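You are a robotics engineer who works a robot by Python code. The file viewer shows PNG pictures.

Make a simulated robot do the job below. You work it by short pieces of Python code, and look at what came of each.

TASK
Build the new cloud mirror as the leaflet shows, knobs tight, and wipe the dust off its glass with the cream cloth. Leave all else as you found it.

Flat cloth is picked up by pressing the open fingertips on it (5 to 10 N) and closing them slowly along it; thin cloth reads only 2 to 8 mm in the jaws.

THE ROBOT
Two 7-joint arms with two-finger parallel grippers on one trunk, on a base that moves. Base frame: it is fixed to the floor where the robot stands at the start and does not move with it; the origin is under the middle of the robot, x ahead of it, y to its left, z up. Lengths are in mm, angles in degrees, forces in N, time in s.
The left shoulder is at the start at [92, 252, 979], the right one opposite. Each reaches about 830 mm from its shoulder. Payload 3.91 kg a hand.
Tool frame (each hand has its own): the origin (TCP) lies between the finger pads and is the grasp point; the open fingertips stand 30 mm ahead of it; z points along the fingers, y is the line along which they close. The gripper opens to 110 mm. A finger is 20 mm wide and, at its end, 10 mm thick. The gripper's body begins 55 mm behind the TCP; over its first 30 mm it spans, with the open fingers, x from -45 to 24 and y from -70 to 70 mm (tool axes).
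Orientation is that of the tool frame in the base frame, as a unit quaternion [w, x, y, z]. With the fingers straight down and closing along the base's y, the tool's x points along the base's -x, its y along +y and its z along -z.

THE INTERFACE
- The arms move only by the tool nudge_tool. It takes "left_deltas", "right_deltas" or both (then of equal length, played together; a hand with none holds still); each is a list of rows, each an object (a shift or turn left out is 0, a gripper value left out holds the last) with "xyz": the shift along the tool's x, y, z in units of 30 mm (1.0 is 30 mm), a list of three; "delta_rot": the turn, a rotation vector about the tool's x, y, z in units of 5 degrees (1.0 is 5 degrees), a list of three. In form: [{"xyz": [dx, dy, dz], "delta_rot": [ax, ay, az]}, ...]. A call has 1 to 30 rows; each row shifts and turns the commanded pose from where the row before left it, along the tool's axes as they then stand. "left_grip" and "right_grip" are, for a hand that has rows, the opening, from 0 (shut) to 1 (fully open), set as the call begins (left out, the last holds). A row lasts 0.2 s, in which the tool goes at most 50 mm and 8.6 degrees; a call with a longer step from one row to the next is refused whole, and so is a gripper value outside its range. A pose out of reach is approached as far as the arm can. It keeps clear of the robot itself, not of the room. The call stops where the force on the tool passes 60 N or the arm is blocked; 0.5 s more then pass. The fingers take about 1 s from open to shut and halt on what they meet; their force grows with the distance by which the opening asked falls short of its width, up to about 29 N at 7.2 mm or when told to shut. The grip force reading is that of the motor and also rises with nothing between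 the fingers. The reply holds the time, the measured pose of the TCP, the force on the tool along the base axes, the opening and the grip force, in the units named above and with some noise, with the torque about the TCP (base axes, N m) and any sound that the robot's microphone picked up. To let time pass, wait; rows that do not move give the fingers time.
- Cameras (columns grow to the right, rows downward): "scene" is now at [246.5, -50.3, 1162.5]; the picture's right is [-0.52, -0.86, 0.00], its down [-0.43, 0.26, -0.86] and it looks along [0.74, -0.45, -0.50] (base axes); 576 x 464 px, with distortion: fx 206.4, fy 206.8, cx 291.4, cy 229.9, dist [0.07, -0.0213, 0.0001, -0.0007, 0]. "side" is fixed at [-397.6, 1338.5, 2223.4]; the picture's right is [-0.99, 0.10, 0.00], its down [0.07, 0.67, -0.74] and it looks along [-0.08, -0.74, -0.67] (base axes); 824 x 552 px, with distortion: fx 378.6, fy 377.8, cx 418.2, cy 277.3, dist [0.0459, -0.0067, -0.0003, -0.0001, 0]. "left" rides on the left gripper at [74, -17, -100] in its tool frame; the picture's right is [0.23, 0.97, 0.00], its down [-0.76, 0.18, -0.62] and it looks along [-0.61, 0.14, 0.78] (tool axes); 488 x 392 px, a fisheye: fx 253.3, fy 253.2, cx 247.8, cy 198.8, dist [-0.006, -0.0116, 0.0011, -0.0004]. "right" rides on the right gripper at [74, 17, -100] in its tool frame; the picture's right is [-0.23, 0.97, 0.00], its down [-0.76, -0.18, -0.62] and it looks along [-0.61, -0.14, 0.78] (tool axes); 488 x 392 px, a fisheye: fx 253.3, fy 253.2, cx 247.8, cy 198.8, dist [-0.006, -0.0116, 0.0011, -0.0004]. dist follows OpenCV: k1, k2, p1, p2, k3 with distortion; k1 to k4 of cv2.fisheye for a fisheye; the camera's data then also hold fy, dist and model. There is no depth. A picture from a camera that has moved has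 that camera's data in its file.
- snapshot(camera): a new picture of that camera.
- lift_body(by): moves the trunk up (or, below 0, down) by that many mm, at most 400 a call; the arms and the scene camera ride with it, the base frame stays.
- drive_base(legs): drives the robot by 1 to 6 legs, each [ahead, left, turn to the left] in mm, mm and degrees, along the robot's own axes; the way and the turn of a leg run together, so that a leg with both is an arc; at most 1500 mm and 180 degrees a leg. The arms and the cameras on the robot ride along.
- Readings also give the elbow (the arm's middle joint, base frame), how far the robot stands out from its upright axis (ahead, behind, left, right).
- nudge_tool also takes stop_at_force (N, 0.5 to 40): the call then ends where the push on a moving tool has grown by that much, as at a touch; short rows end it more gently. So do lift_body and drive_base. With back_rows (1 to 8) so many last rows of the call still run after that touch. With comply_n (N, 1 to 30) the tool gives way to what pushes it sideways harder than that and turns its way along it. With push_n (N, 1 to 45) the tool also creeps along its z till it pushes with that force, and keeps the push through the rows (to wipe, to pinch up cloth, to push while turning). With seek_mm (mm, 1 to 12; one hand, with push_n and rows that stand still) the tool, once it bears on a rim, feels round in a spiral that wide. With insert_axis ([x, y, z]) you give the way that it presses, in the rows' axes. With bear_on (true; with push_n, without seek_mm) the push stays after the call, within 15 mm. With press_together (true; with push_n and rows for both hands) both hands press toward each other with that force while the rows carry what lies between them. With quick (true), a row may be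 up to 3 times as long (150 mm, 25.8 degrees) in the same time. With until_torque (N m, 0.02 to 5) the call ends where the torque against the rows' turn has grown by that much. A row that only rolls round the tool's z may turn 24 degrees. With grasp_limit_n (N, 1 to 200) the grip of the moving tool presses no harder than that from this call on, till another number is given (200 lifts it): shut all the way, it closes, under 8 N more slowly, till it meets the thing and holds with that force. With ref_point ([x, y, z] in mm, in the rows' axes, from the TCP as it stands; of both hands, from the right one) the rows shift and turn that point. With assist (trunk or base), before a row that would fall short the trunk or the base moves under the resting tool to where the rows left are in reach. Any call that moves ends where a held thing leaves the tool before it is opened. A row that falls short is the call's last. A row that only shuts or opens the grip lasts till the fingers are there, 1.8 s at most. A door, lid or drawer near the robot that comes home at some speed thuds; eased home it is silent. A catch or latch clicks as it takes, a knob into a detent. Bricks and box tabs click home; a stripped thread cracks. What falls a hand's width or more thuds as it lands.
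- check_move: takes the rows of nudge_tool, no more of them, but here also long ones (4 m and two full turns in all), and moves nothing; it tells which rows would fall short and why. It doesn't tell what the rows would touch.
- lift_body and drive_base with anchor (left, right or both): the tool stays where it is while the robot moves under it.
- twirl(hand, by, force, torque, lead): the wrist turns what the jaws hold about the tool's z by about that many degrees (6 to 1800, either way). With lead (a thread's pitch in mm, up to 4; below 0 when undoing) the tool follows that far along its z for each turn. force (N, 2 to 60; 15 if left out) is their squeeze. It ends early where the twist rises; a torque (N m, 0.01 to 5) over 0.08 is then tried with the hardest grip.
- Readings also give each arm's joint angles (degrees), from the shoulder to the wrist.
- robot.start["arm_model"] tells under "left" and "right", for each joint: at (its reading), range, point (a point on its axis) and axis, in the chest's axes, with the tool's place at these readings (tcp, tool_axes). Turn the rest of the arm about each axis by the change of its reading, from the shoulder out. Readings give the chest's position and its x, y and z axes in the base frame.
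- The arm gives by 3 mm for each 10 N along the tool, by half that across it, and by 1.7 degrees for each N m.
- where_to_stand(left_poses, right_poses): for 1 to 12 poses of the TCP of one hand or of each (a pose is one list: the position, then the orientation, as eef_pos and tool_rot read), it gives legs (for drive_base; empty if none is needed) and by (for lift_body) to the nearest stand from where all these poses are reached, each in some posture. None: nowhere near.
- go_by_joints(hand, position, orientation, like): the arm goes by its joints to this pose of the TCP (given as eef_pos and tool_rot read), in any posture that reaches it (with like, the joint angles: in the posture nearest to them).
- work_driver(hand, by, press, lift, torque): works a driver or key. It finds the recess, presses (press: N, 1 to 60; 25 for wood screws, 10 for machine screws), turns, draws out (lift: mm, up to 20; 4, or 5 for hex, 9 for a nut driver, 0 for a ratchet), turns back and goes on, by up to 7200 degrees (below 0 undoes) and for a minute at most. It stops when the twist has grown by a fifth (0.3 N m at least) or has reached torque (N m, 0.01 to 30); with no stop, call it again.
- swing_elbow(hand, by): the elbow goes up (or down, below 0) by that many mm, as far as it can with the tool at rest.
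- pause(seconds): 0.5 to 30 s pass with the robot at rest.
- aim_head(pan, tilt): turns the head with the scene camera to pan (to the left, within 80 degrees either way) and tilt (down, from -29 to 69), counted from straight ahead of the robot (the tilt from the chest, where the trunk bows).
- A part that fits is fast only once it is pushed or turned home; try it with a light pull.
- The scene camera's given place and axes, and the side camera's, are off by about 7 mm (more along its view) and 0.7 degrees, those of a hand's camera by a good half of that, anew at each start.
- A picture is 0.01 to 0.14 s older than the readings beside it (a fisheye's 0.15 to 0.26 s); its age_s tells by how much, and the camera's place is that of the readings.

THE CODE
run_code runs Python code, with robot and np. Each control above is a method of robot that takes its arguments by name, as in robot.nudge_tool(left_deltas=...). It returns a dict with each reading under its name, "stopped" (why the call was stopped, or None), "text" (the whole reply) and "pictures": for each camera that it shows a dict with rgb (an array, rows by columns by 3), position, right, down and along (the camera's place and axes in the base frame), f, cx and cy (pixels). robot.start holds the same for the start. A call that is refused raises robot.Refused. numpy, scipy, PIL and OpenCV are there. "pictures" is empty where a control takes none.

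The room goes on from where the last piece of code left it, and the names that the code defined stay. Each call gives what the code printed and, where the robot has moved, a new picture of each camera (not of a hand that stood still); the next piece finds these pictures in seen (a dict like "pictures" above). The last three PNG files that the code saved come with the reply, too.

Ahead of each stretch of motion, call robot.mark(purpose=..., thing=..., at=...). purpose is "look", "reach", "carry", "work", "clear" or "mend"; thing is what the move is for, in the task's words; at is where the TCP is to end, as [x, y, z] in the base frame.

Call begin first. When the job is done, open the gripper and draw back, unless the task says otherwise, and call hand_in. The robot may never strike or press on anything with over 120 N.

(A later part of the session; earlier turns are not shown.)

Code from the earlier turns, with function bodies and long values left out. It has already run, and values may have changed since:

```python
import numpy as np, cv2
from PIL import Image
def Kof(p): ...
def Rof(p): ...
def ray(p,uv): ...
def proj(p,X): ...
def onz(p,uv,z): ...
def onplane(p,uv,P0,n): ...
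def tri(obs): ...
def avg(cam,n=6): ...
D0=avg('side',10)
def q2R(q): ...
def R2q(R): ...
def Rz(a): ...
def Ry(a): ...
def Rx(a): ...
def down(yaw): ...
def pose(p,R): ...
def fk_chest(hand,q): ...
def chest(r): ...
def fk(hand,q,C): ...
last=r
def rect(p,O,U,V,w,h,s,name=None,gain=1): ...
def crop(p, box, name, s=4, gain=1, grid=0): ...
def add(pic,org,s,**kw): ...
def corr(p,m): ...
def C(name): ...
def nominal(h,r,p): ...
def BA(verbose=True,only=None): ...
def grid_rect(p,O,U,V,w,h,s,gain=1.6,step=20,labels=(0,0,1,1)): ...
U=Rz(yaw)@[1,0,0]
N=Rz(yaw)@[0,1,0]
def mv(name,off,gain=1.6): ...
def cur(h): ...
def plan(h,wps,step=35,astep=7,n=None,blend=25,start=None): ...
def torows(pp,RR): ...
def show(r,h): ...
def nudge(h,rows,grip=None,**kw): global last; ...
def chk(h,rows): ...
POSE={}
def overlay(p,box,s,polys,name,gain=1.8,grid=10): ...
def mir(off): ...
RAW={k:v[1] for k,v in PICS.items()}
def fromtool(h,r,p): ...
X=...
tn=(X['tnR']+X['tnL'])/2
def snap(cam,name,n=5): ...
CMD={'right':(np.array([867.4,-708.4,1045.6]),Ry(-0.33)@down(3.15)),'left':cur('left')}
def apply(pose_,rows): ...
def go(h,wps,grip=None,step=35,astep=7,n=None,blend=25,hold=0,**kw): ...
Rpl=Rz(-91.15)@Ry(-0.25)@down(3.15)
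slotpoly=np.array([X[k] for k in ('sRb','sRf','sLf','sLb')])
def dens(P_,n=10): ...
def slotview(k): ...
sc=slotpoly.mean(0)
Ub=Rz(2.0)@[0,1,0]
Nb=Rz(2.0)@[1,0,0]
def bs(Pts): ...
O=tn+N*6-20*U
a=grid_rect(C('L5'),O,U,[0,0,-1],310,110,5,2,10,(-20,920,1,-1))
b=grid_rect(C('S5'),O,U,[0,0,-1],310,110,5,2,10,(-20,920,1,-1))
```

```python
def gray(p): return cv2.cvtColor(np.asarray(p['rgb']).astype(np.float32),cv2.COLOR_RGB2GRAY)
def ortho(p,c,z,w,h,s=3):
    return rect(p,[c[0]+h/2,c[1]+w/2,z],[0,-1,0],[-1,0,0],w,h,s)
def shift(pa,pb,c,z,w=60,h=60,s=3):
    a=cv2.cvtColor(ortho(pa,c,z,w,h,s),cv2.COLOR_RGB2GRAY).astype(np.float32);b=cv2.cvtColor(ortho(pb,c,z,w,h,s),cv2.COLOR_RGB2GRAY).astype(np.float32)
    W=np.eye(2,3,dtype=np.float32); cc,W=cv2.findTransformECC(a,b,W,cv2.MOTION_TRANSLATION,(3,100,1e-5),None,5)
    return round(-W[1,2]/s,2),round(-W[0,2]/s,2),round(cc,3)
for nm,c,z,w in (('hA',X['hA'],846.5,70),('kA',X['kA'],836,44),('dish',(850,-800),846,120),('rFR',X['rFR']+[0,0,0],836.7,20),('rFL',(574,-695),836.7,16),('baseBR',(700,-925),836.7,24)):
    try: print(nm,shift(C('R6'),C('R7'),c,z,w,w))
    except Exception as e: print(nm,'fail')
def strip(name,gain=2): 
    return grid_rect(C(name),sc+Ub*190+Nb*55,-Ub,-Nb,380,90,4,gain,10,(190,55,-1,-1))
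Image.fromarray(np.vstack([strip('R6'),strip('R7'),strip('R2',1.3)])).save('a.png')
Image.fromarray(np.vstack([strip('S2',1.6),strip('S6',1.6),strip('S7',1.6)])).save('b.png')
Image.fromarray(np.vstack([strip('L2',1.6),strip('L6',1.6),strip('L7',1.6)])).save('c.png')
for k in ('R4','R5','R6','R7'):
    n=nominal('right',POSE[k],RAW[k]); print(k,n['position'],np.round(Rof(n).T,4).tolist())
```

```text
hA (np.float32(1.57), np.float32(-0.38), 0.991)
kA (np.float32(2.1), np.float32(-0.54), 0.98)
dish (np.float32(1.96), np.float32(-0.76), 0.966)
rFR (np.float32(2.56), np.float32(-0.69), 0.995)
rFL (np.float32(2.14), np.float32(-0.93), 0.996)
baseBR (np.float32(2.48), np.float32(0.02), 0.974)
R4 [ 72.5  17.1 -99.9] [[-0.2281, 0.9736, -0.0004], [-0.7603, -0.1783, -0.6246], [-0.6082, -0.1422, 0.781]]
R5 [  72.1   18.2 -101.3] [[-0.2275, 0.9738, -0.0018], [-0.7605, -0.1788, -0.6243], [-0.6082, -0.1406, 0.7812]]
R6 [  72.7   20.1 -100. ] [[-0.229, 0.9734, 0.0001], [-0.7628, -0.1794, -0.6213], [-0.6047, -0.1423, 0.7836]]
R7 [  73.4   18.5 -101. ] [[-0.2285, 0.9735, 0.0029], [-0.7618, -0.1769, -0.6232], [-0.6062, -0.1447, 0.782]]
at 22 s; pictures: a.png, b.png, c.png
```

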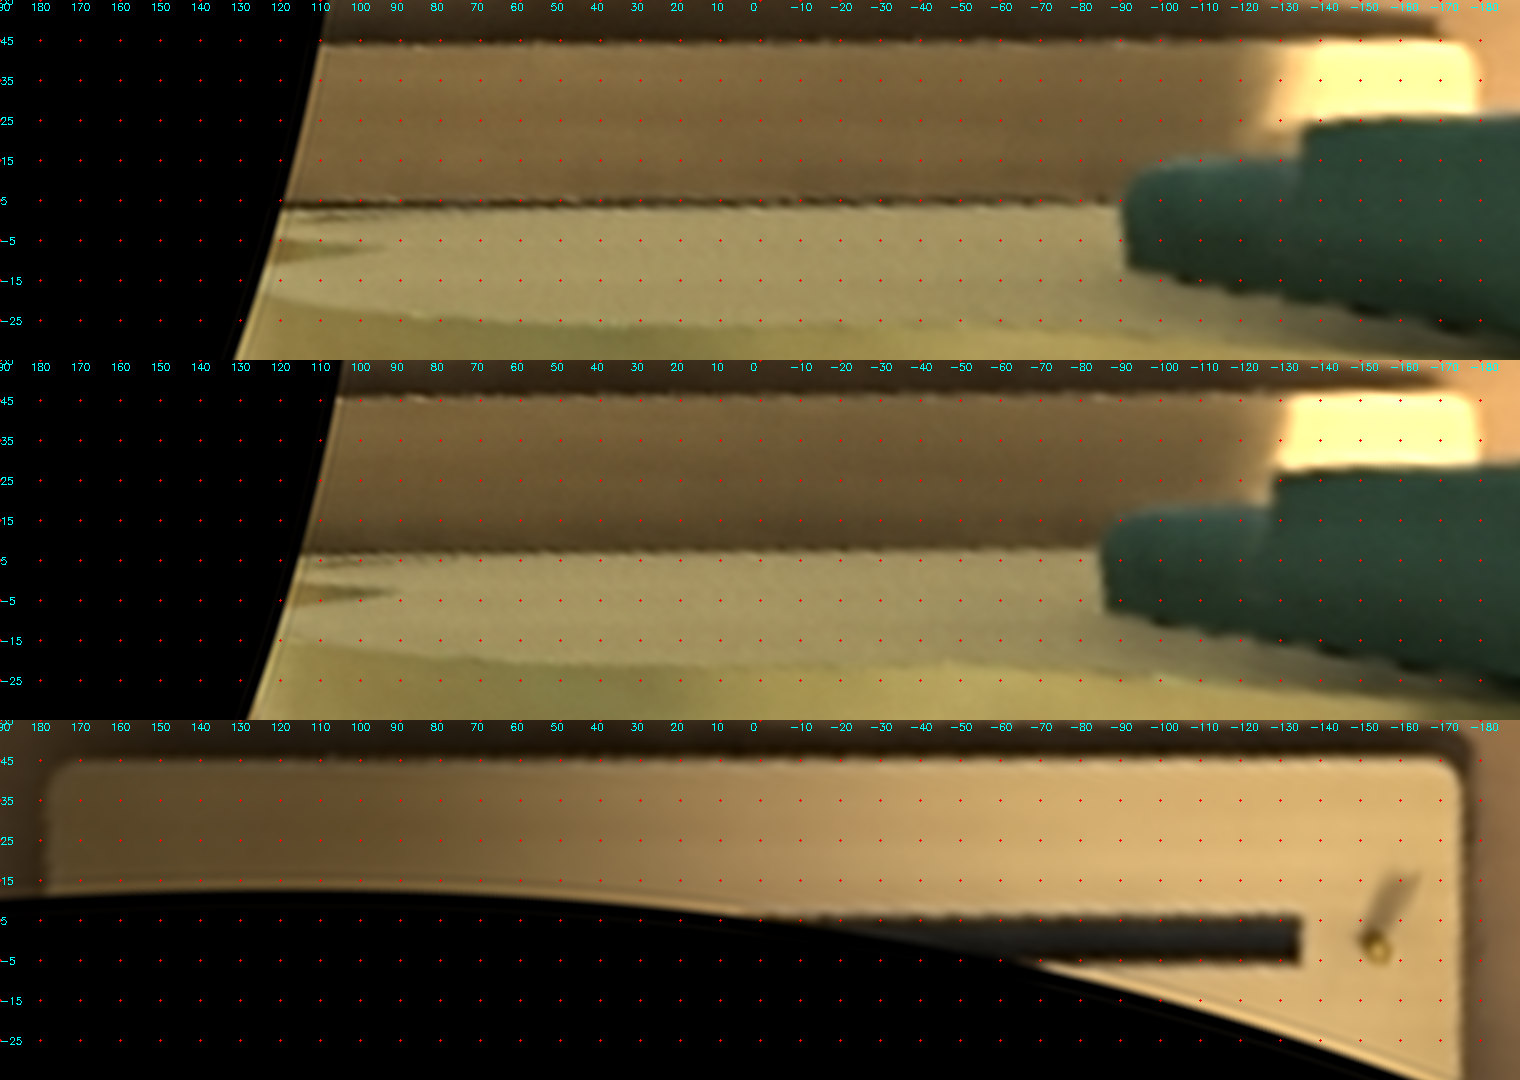

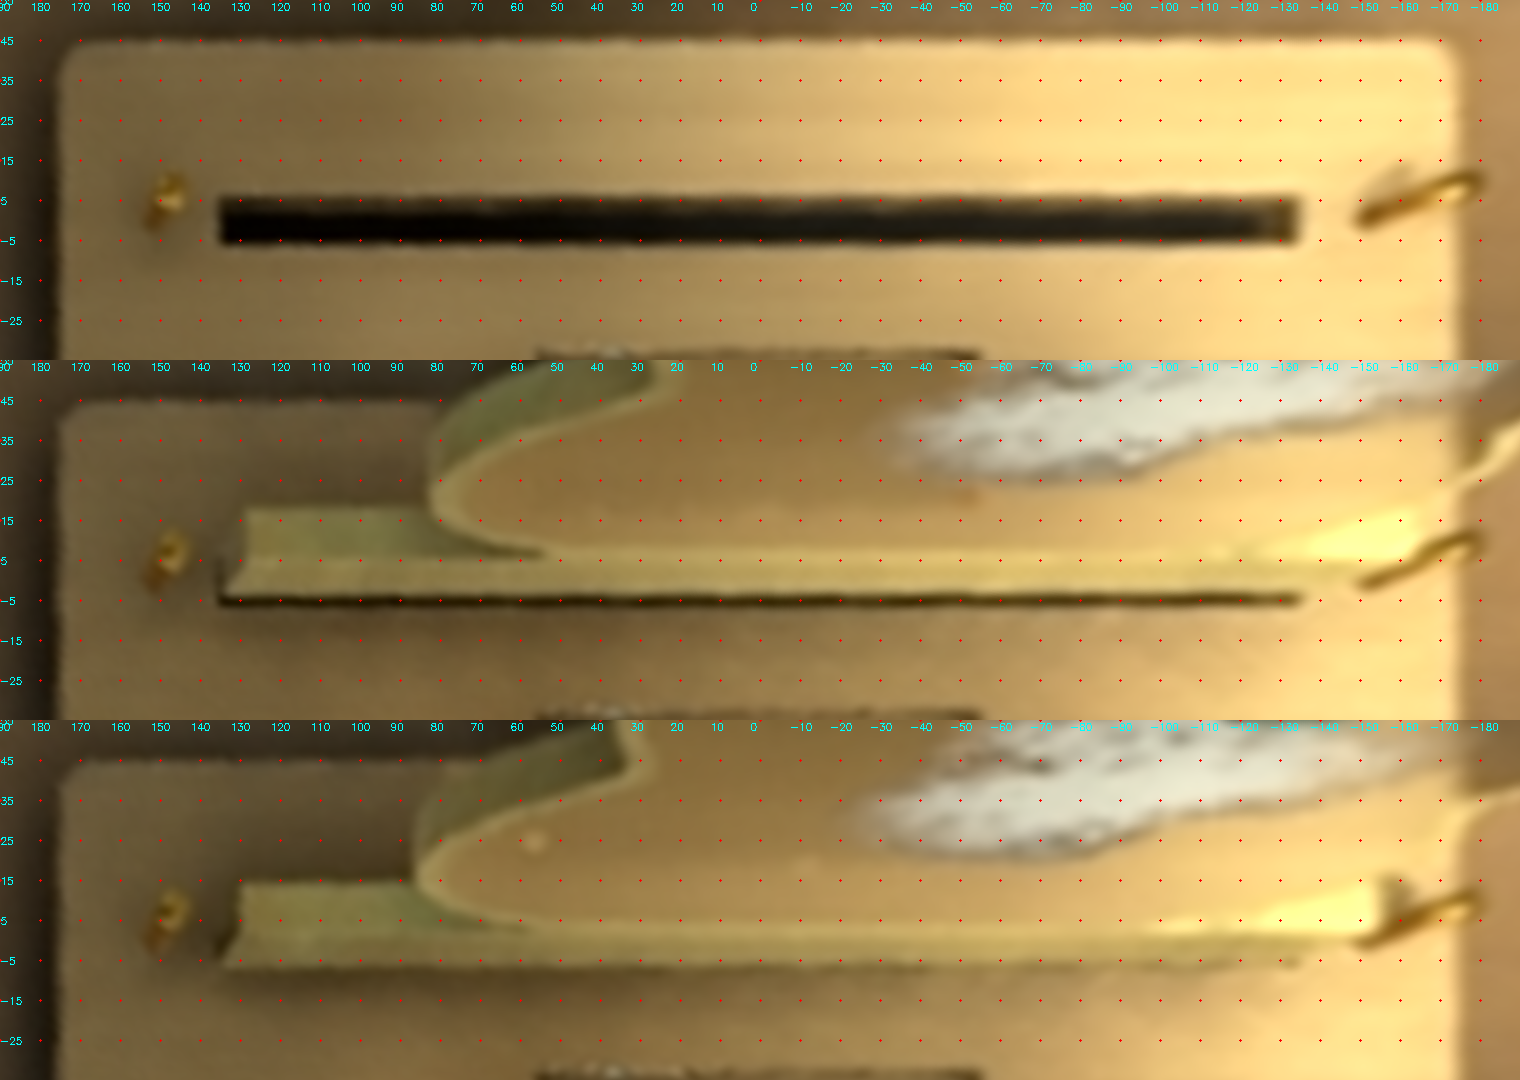

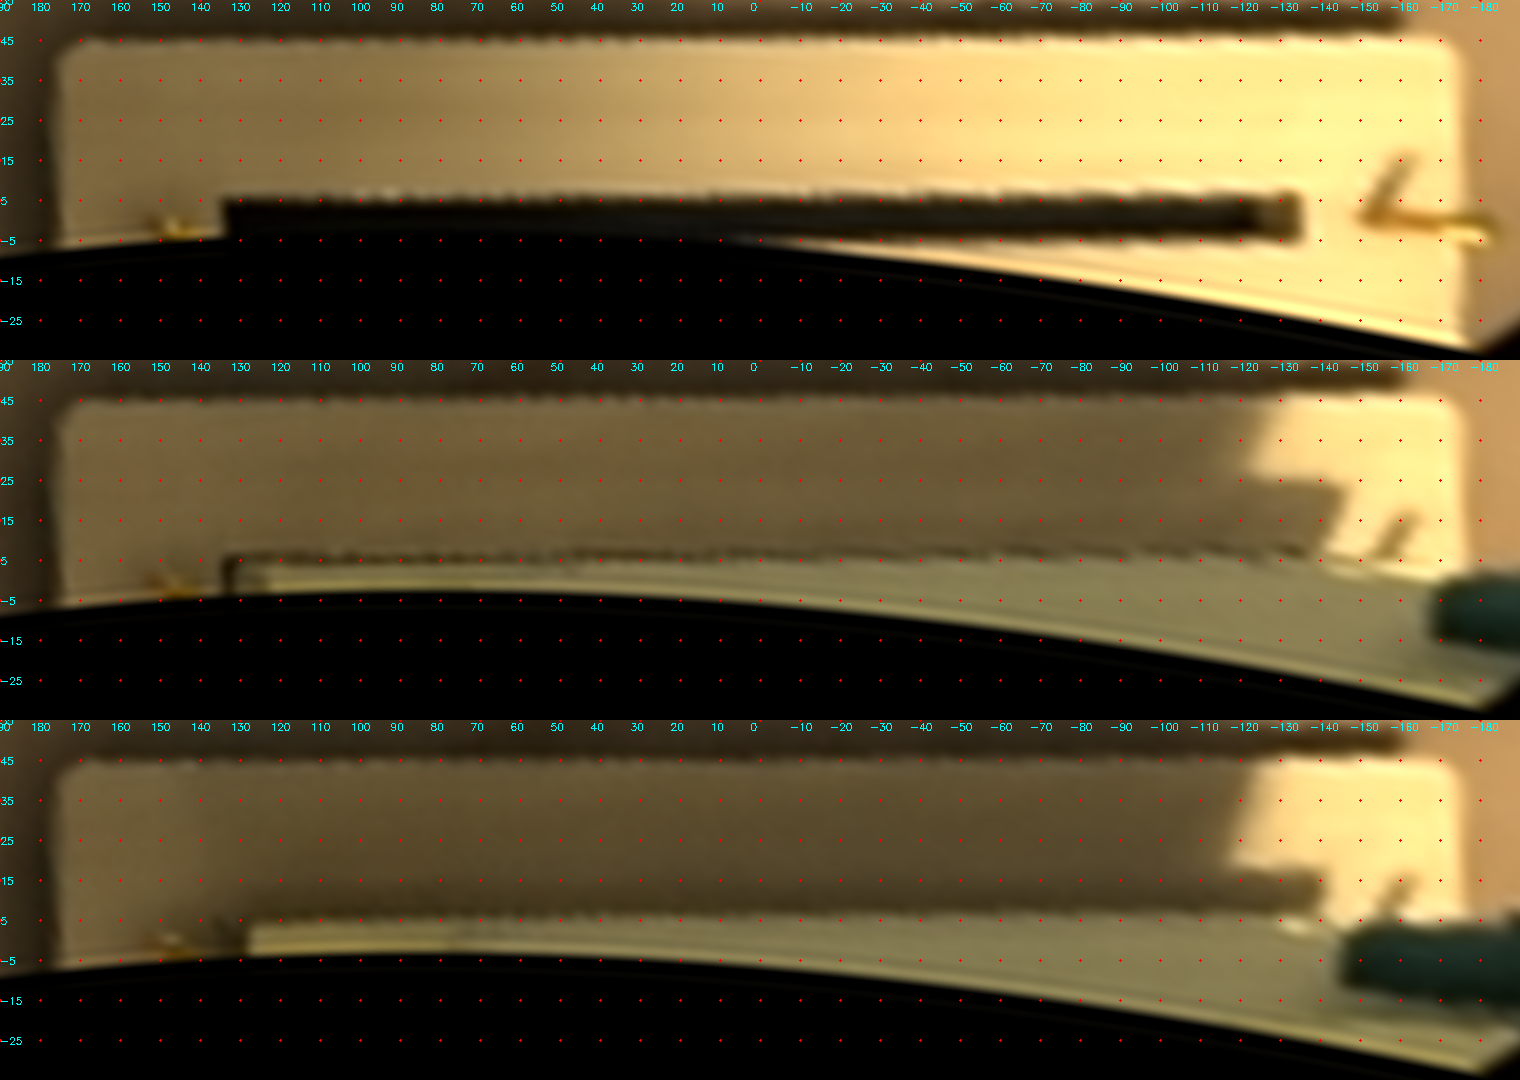

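```python
CMD['right']=(np.array([657.6,-747.7,1057.5]),Rpl)
robot.mark(purpose='work',thing='new cloud mirror into the slot',at=[657.6,-747.9,1045])
go('right',[((657.6,-747.9,1057.5),Rz(-0.25)@Rpl)],n=1)
c0=CMD['right']
nudge('right',[{}]*5,push_n=14,seek_mm=3)
```

```text
right t 22.3 stop: None pos [659.0, -748.9, 1057.7] yaw -87.7 z [-0.007, -0.004, -1.0] F [0.2, -2.0, -4.0] T [-0.12, 0.02, -0.01] open 12.5 gf 28.5
   q [-7.7, 119.3, 37.0, 136.6, 110.4, -74.7, 148.0] elbow [485.0, -991.6, 1322.7]
   ! right joints allow a turn about the tool's z of: [40.0, -320.0]
right t 40.5 stop: None pos [657.3, -746.7, 1044.4] yaw -87.9 z [-0.01, -0.002, -1.0] F [-2.3, 3.6, 3.7] T [-0.17, 0.48, -0.08] open 12.5 gf 29.1
   q [-8.0, 120.4, 33.8, 137.1, 108.5, -71.4, 148.3] elbow [488.1, -988.6, 1325.4]
   ! right joints allow a turn about the tool's z of: [40.0, -320.0]
   ! the right tool went since the first touch: [0.7, 0.4, -0.1]
at 41 s; pictures: scene, right, side
```

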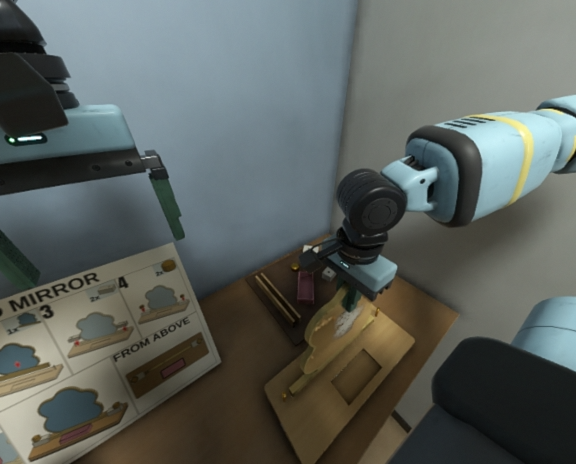

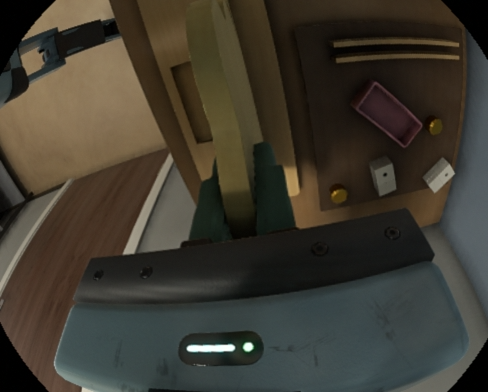

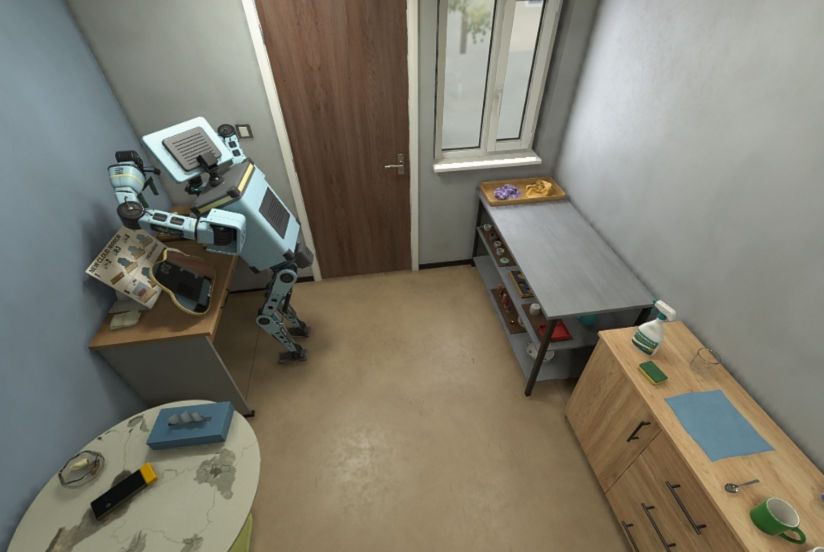

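```python
snap('right','R8');snap('left','L8');snap('scene','S8')
def strip(name,gain=2,dz=0): 
    return grid_rect(C(name),sc+Ub*190+Nb*55+[0,0,dz],-Ub,-Nb,380,90,4,gain,10,(190,55,-1,-1))
Image.fromarray(np.vstack([strip('S8',1.6),strip('S8',1.6,16),strip('L8',1.6,16)])).save('a.png')
def gortho(p,c,z,w,h,s,gain=1.5,step=10):
    x0=round((c[0]+h/2)/10)*10;y0=round((c[1]+w/2)/10)*10
    return grid_rect(p,[x0,y0,z],[0,-1,0],[-1,0,0],w,h,s,gain,step,(y0,x0,-1,-1))
Image.fromarray(np.vstack([np.hstack([gortho(C(k),c,846.5,90,90,5,1.3) for k in ('R2','R4','R8')]) for c in ((978,-925),(851,-909))])).save('b.png')
crop(C('R8'),(320,70,470,215),'c.png',8,2,10);
```

```text
at 41 s; pictures: a.png, b.png, c.png
```

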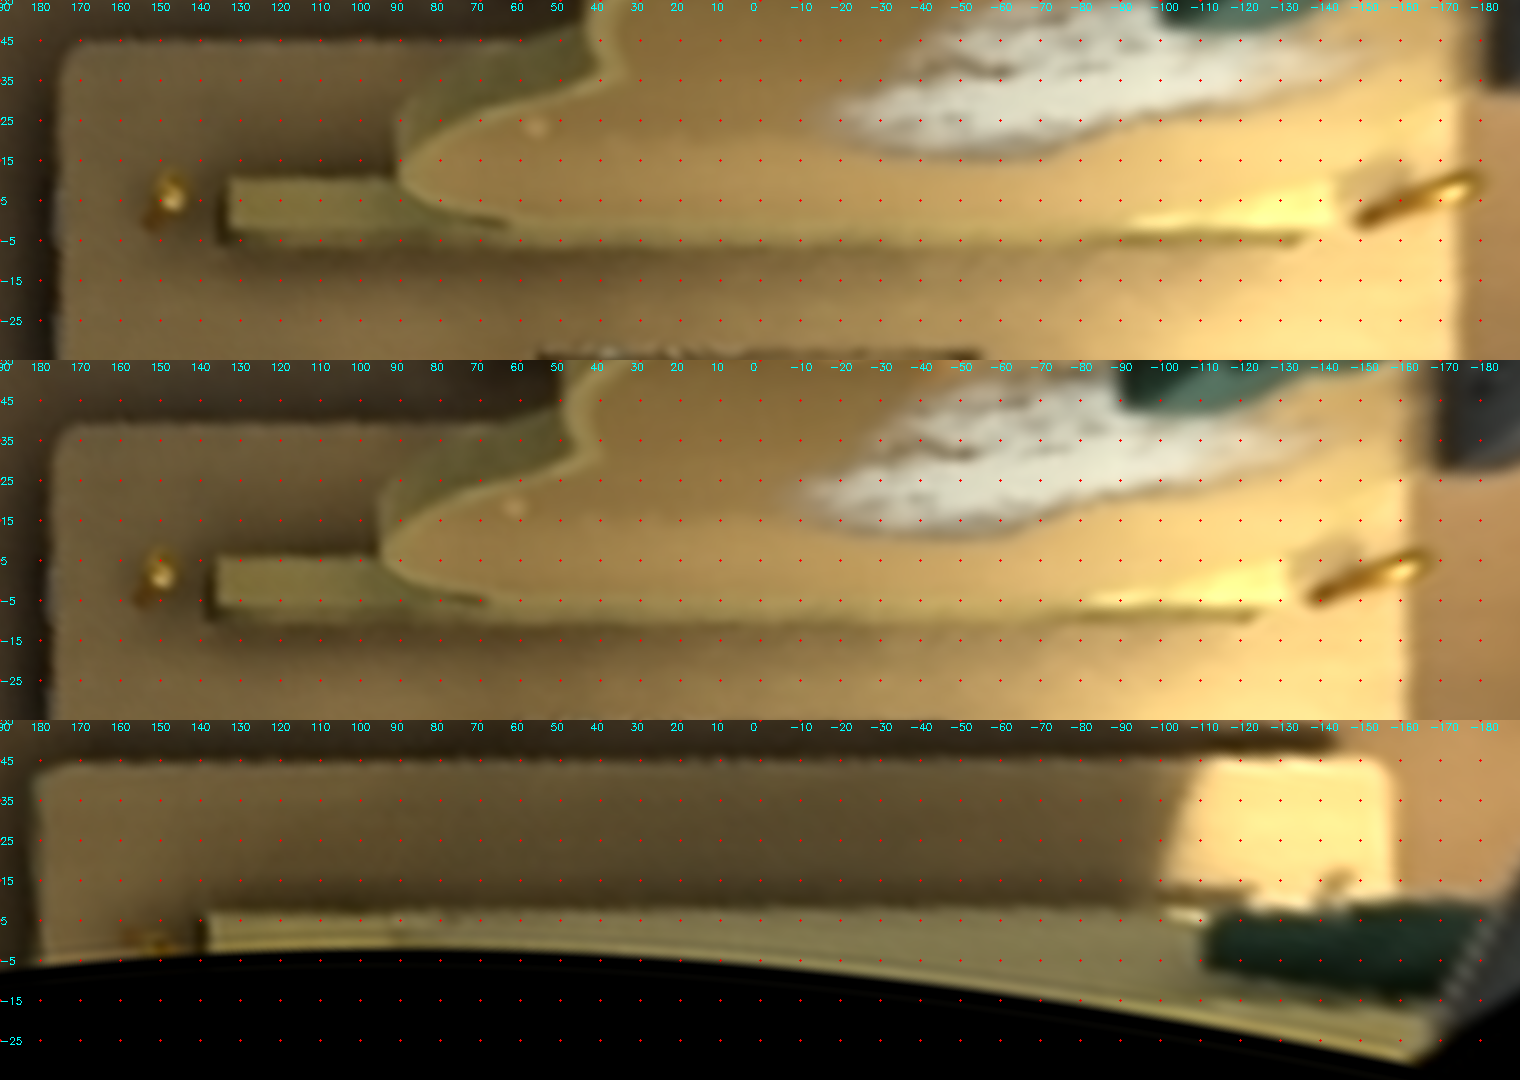

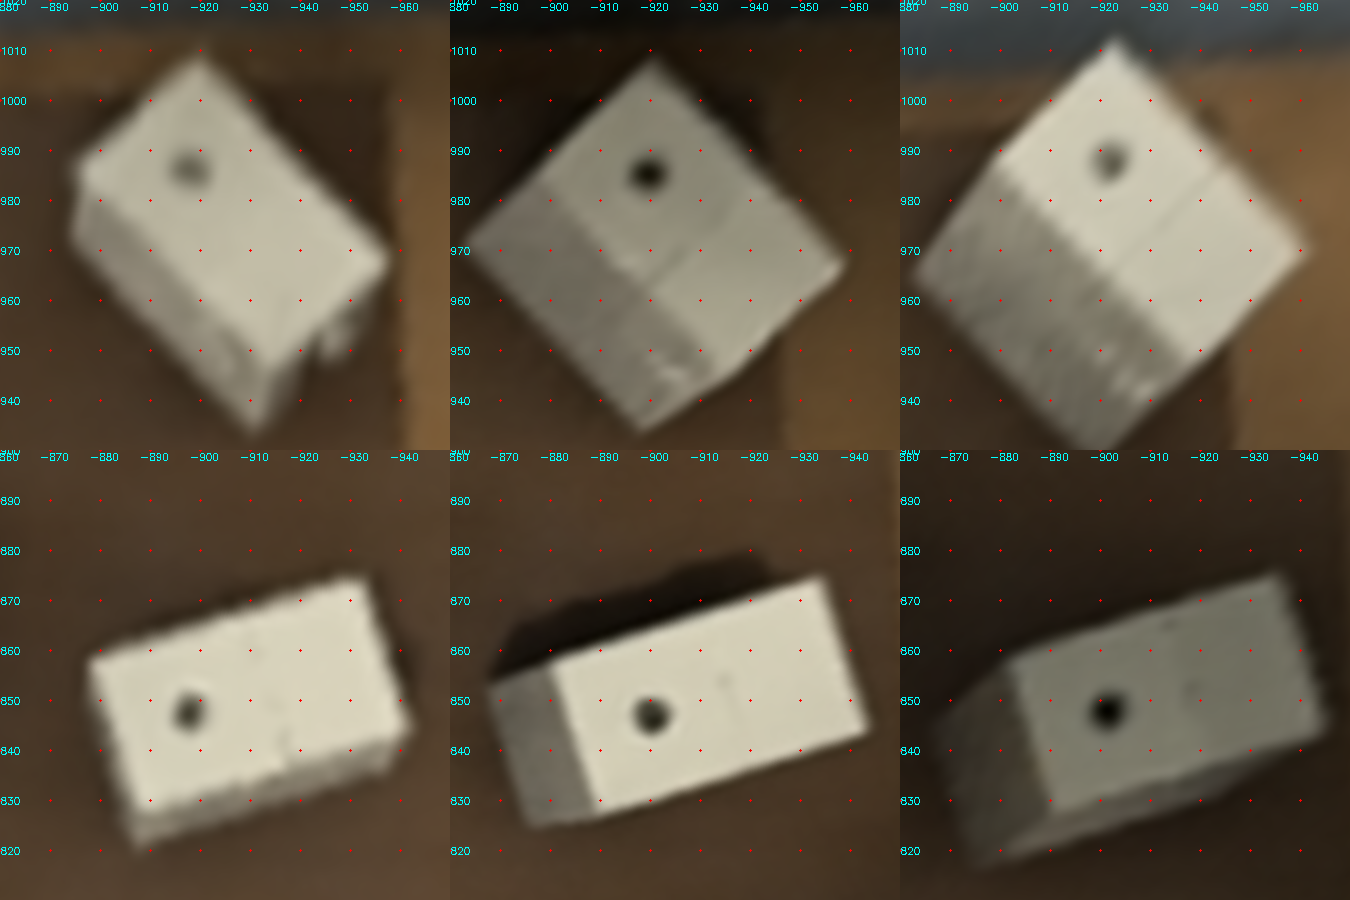

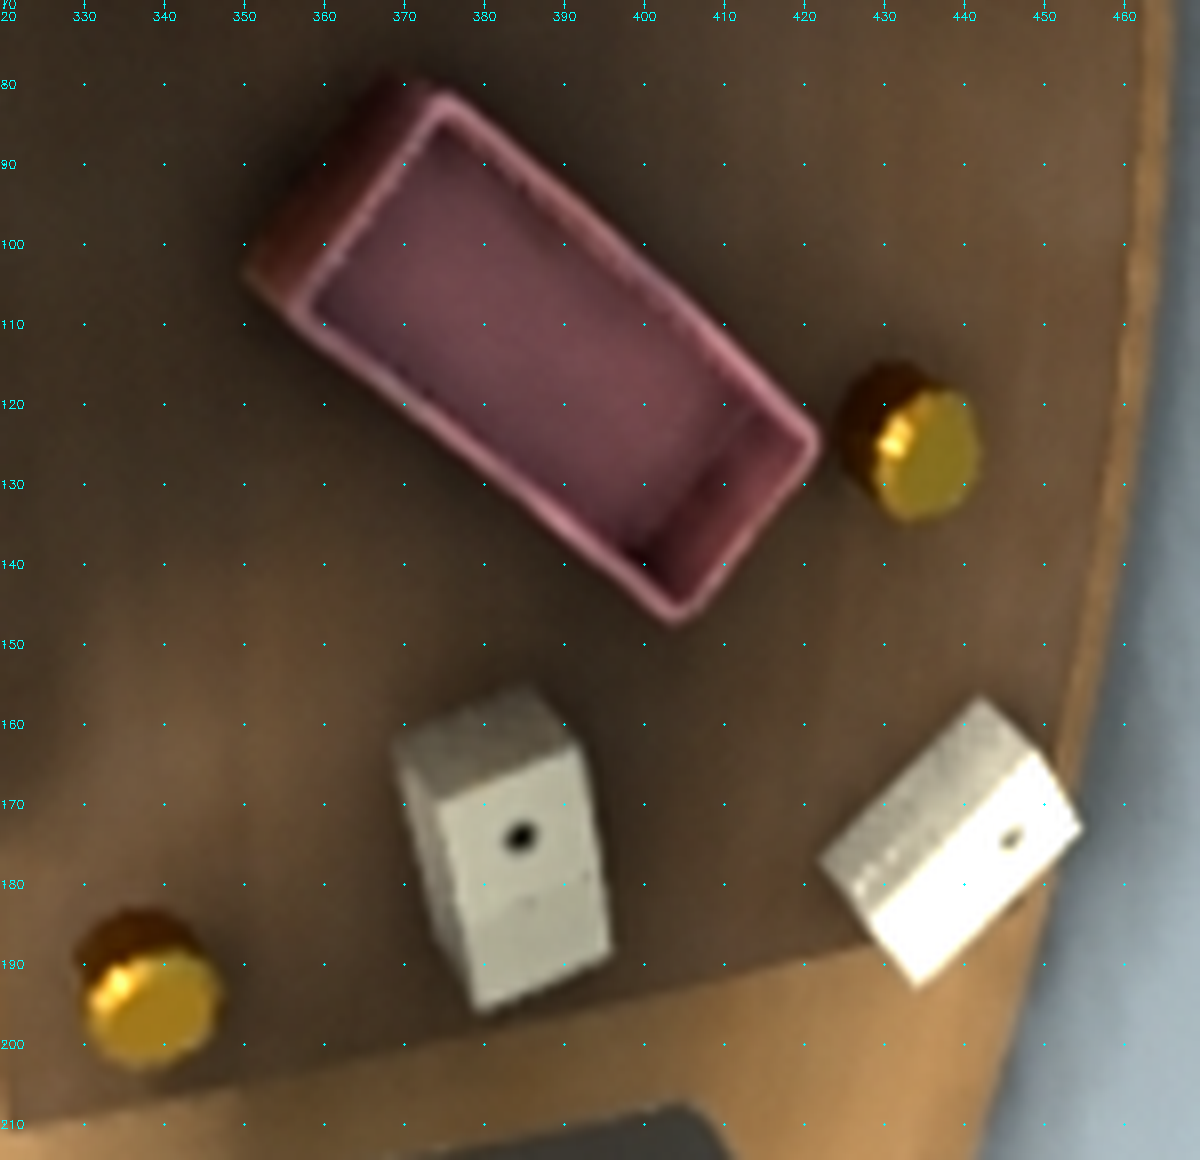

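```python
for k,box in (('S2',(310,0,380,250)),('S1',(350,0,420,250)),('S0',(365,0,435,250))): pass
Image.fromarray(np.hstack([crop(C('S7'),(310,0,380,250),None,4,1.5,20),crop(C('S1'),(350,0,420,250),None,4,1.5,20),crop(C('S0'),(365,0,435,250),None,4,1.5,20),crop(D0,(30,0,190,250),None,4,1.5,20)])).save('a.png')
# gripper body, seen in tool axes
def toolview(name,h,r,plane,off,gain=1.6):
    t=np.array(r[h+'_eef_pos']);R=q2R(r[h+'_tool_rot'])
    if plane=='yz': return grid_rect(C(name),t+R@[off,130,-260],-R[:,1],R[:,2],260,310,2,gain,20,(130,-260,-1,1))
    return grid_rect(C(name),t+R@[-110,off,-260],R[:,0],R[:,2],260,310,2,gain,20,(-110,-260,1,1))
Image.fromarray(np.vstack([np.hstack([toolview('S5','right',POSE['R5'],'yz',24),toolview('S5','right',POSE['R5'],'yz',85),toolview('S7','right',POSE['R7'],'yz',24)]),
 np.hstack([toolview('S0','right',robot.start,'xz',0),toolview('S0','right',robot.start,'xz',70),toolview('S7','right',POSE['R7'],'xz',0)])])).save('b.png')
```

```text
at 41 s; pictures: a.png, b.png
```

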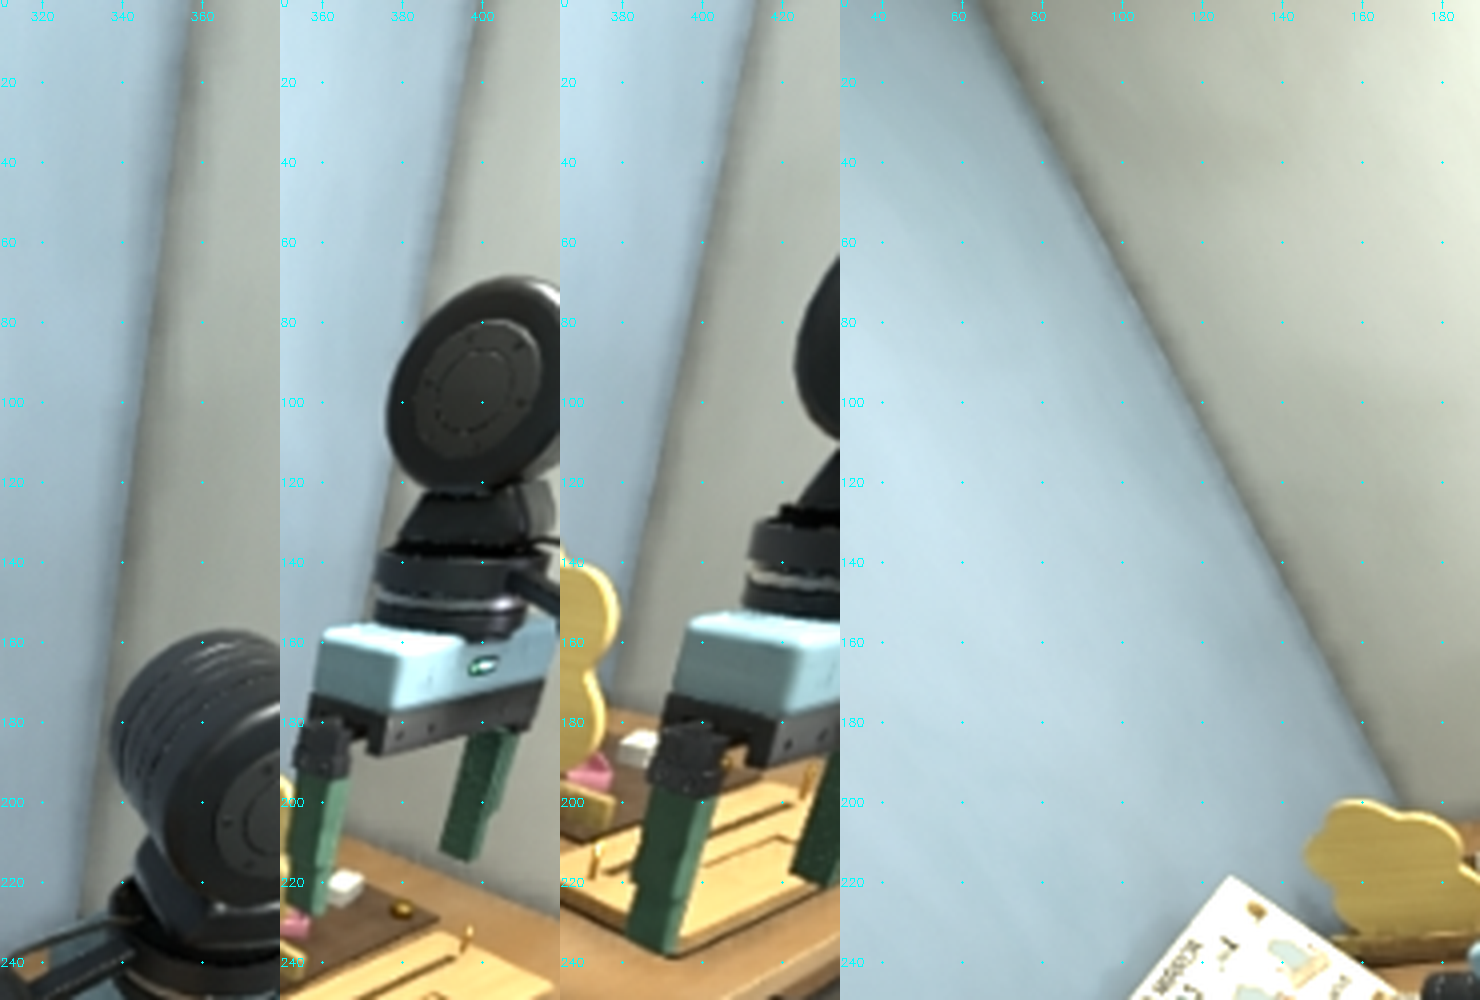

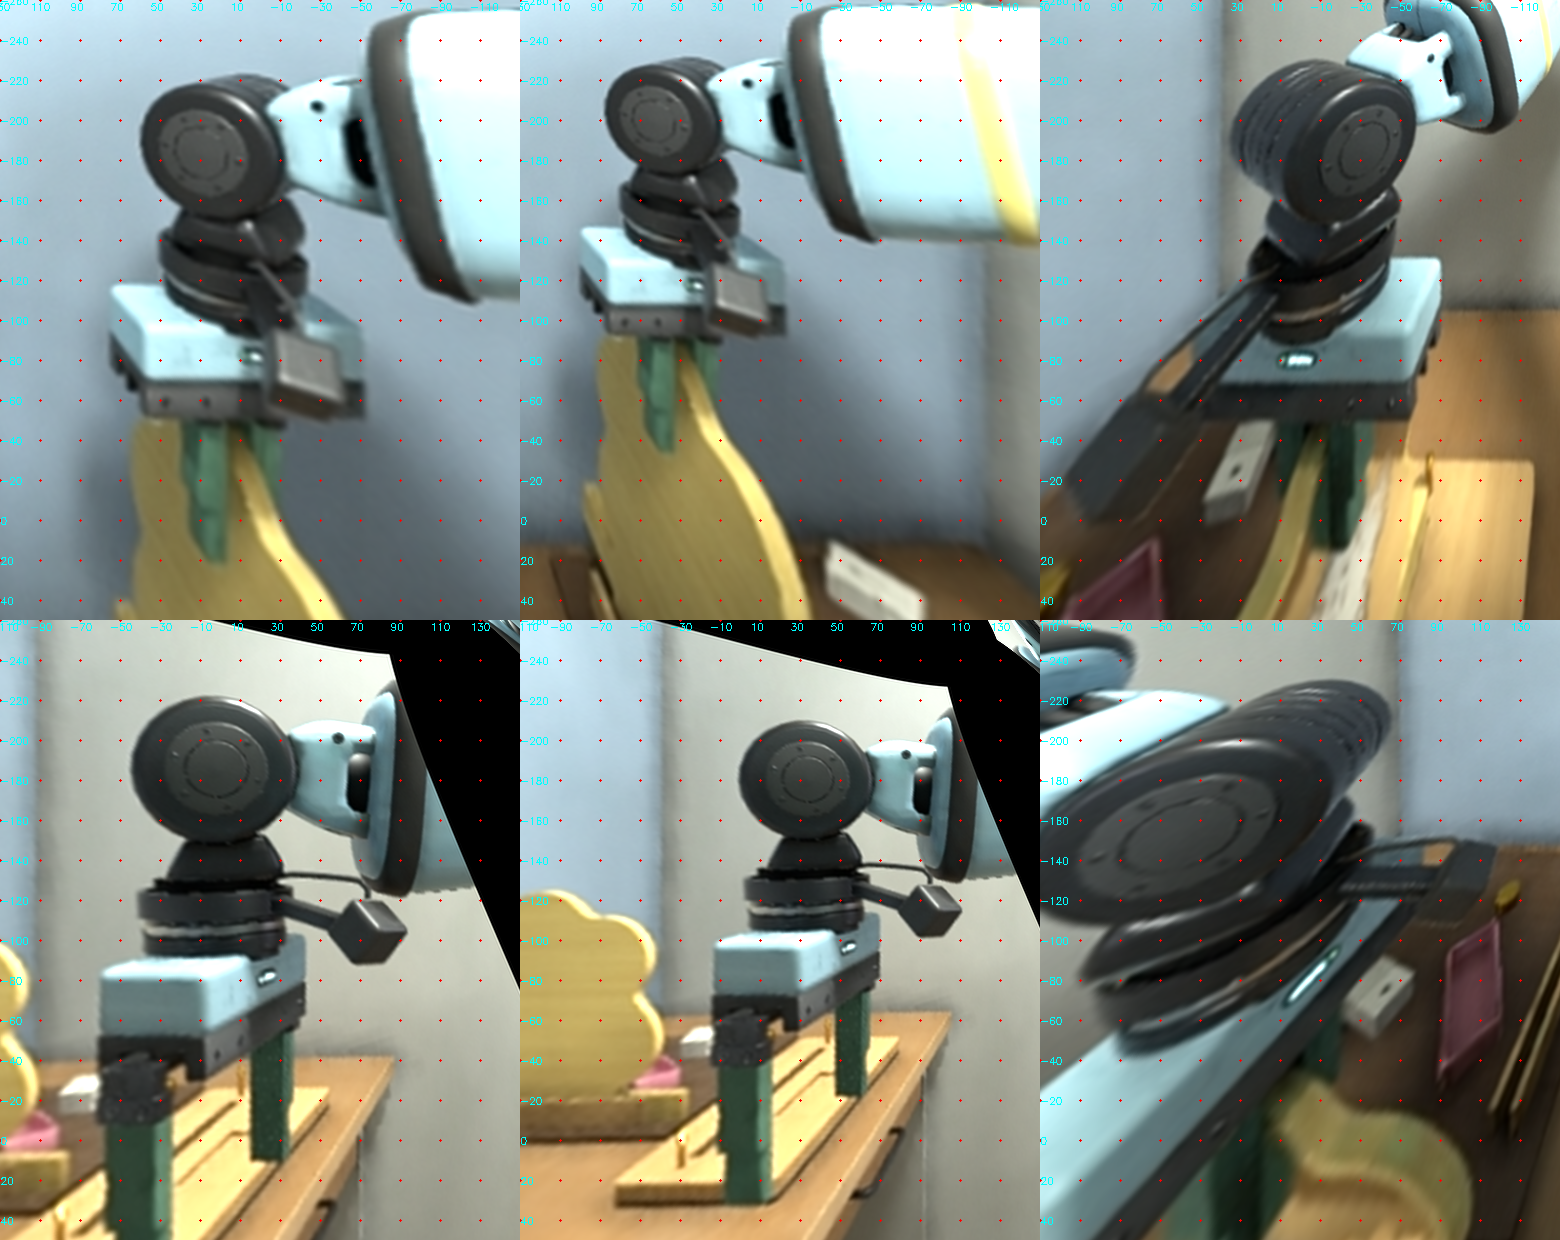

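```python
def hl(p,uvs):
    d=ray(p,uvs); a=np.degrees(np.arctan2(d[:,1],d[:,0])); return p['position'][:2],a
Ls=[hl(C('S7'),[(356.8,2),(345,100),(330.2,220)]),hl(C('S1'),[(398.3,2),(387,70),(376,128)]),hl(C('S0'),[(413.8,2),(396,85),(379.5,165)]),hl(D0,[(62.5,0),(116,100),(168.5,198)])]
for l in Ls: print(l[0],np.round(l[1],2).tolist())
def inter(Ls):
    A=[];b=[]
    for o,a in Ls:
        a=np.radians(a.mean()); n=np.array([-np.sin(a),np.cos(a)]); A.append(n); b.append(n@o)
    return np.linalg.lstsq(np.array(A),np.array(b),rcond=None)[0]
print(inter(Ls[:3]),inter(Ls))
print('desk BR',onz(C('R2'),(191,201),816),onz(C('S2'),(328.5,233),816),onz(C('L2'),(27.5,146.5),816))
print('desk back edge',onz(C('L2'),[(58,148),(155,158),(198,163)],816))
print('wall/floor',onz(C('S0'),[(418,329),(488,380)],0),onz(C('S1'),[(400,341),(455,388)],0),onz(C('S2'),[(391,414),(407.5,433)],0))
```

```text
[ 511.5 -523.1] [-46.79, -46.85, -46.81]
[194.5 -59.2] [-50.43, -50.65, -50.66]
[264.1 -58.9] [-52.99, -52.93, -53.06]
[-397.6 1338.5] [-59.33, -59.38, -59.51]
[ 1031.8 -1077.6] [ 1029.2 -1074.5]
desk BR [ 1045.6 -1083.8   816. ] [ 1038.6 -1082.8   816. ] [ 1045.4 -1080.9   816. ]
desk back edge [[1034.9 -942.9  816. ]
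 [1018.1 -638.3  816. ]
 [1010.9 -530.2  816. ]]
wall/floor [[  575.  -1110.6     0. ]
 [  254.9 -1138.9     0. ]] [[  570.5 -1118.1     0. ]
 [  255.2 -1136.4     0. ]] [[  536.6 -1122.9     0. ]
 [  454.3 -1125.8     0. ]]
at 41 s; pictures: none, as the robot has not moved
```

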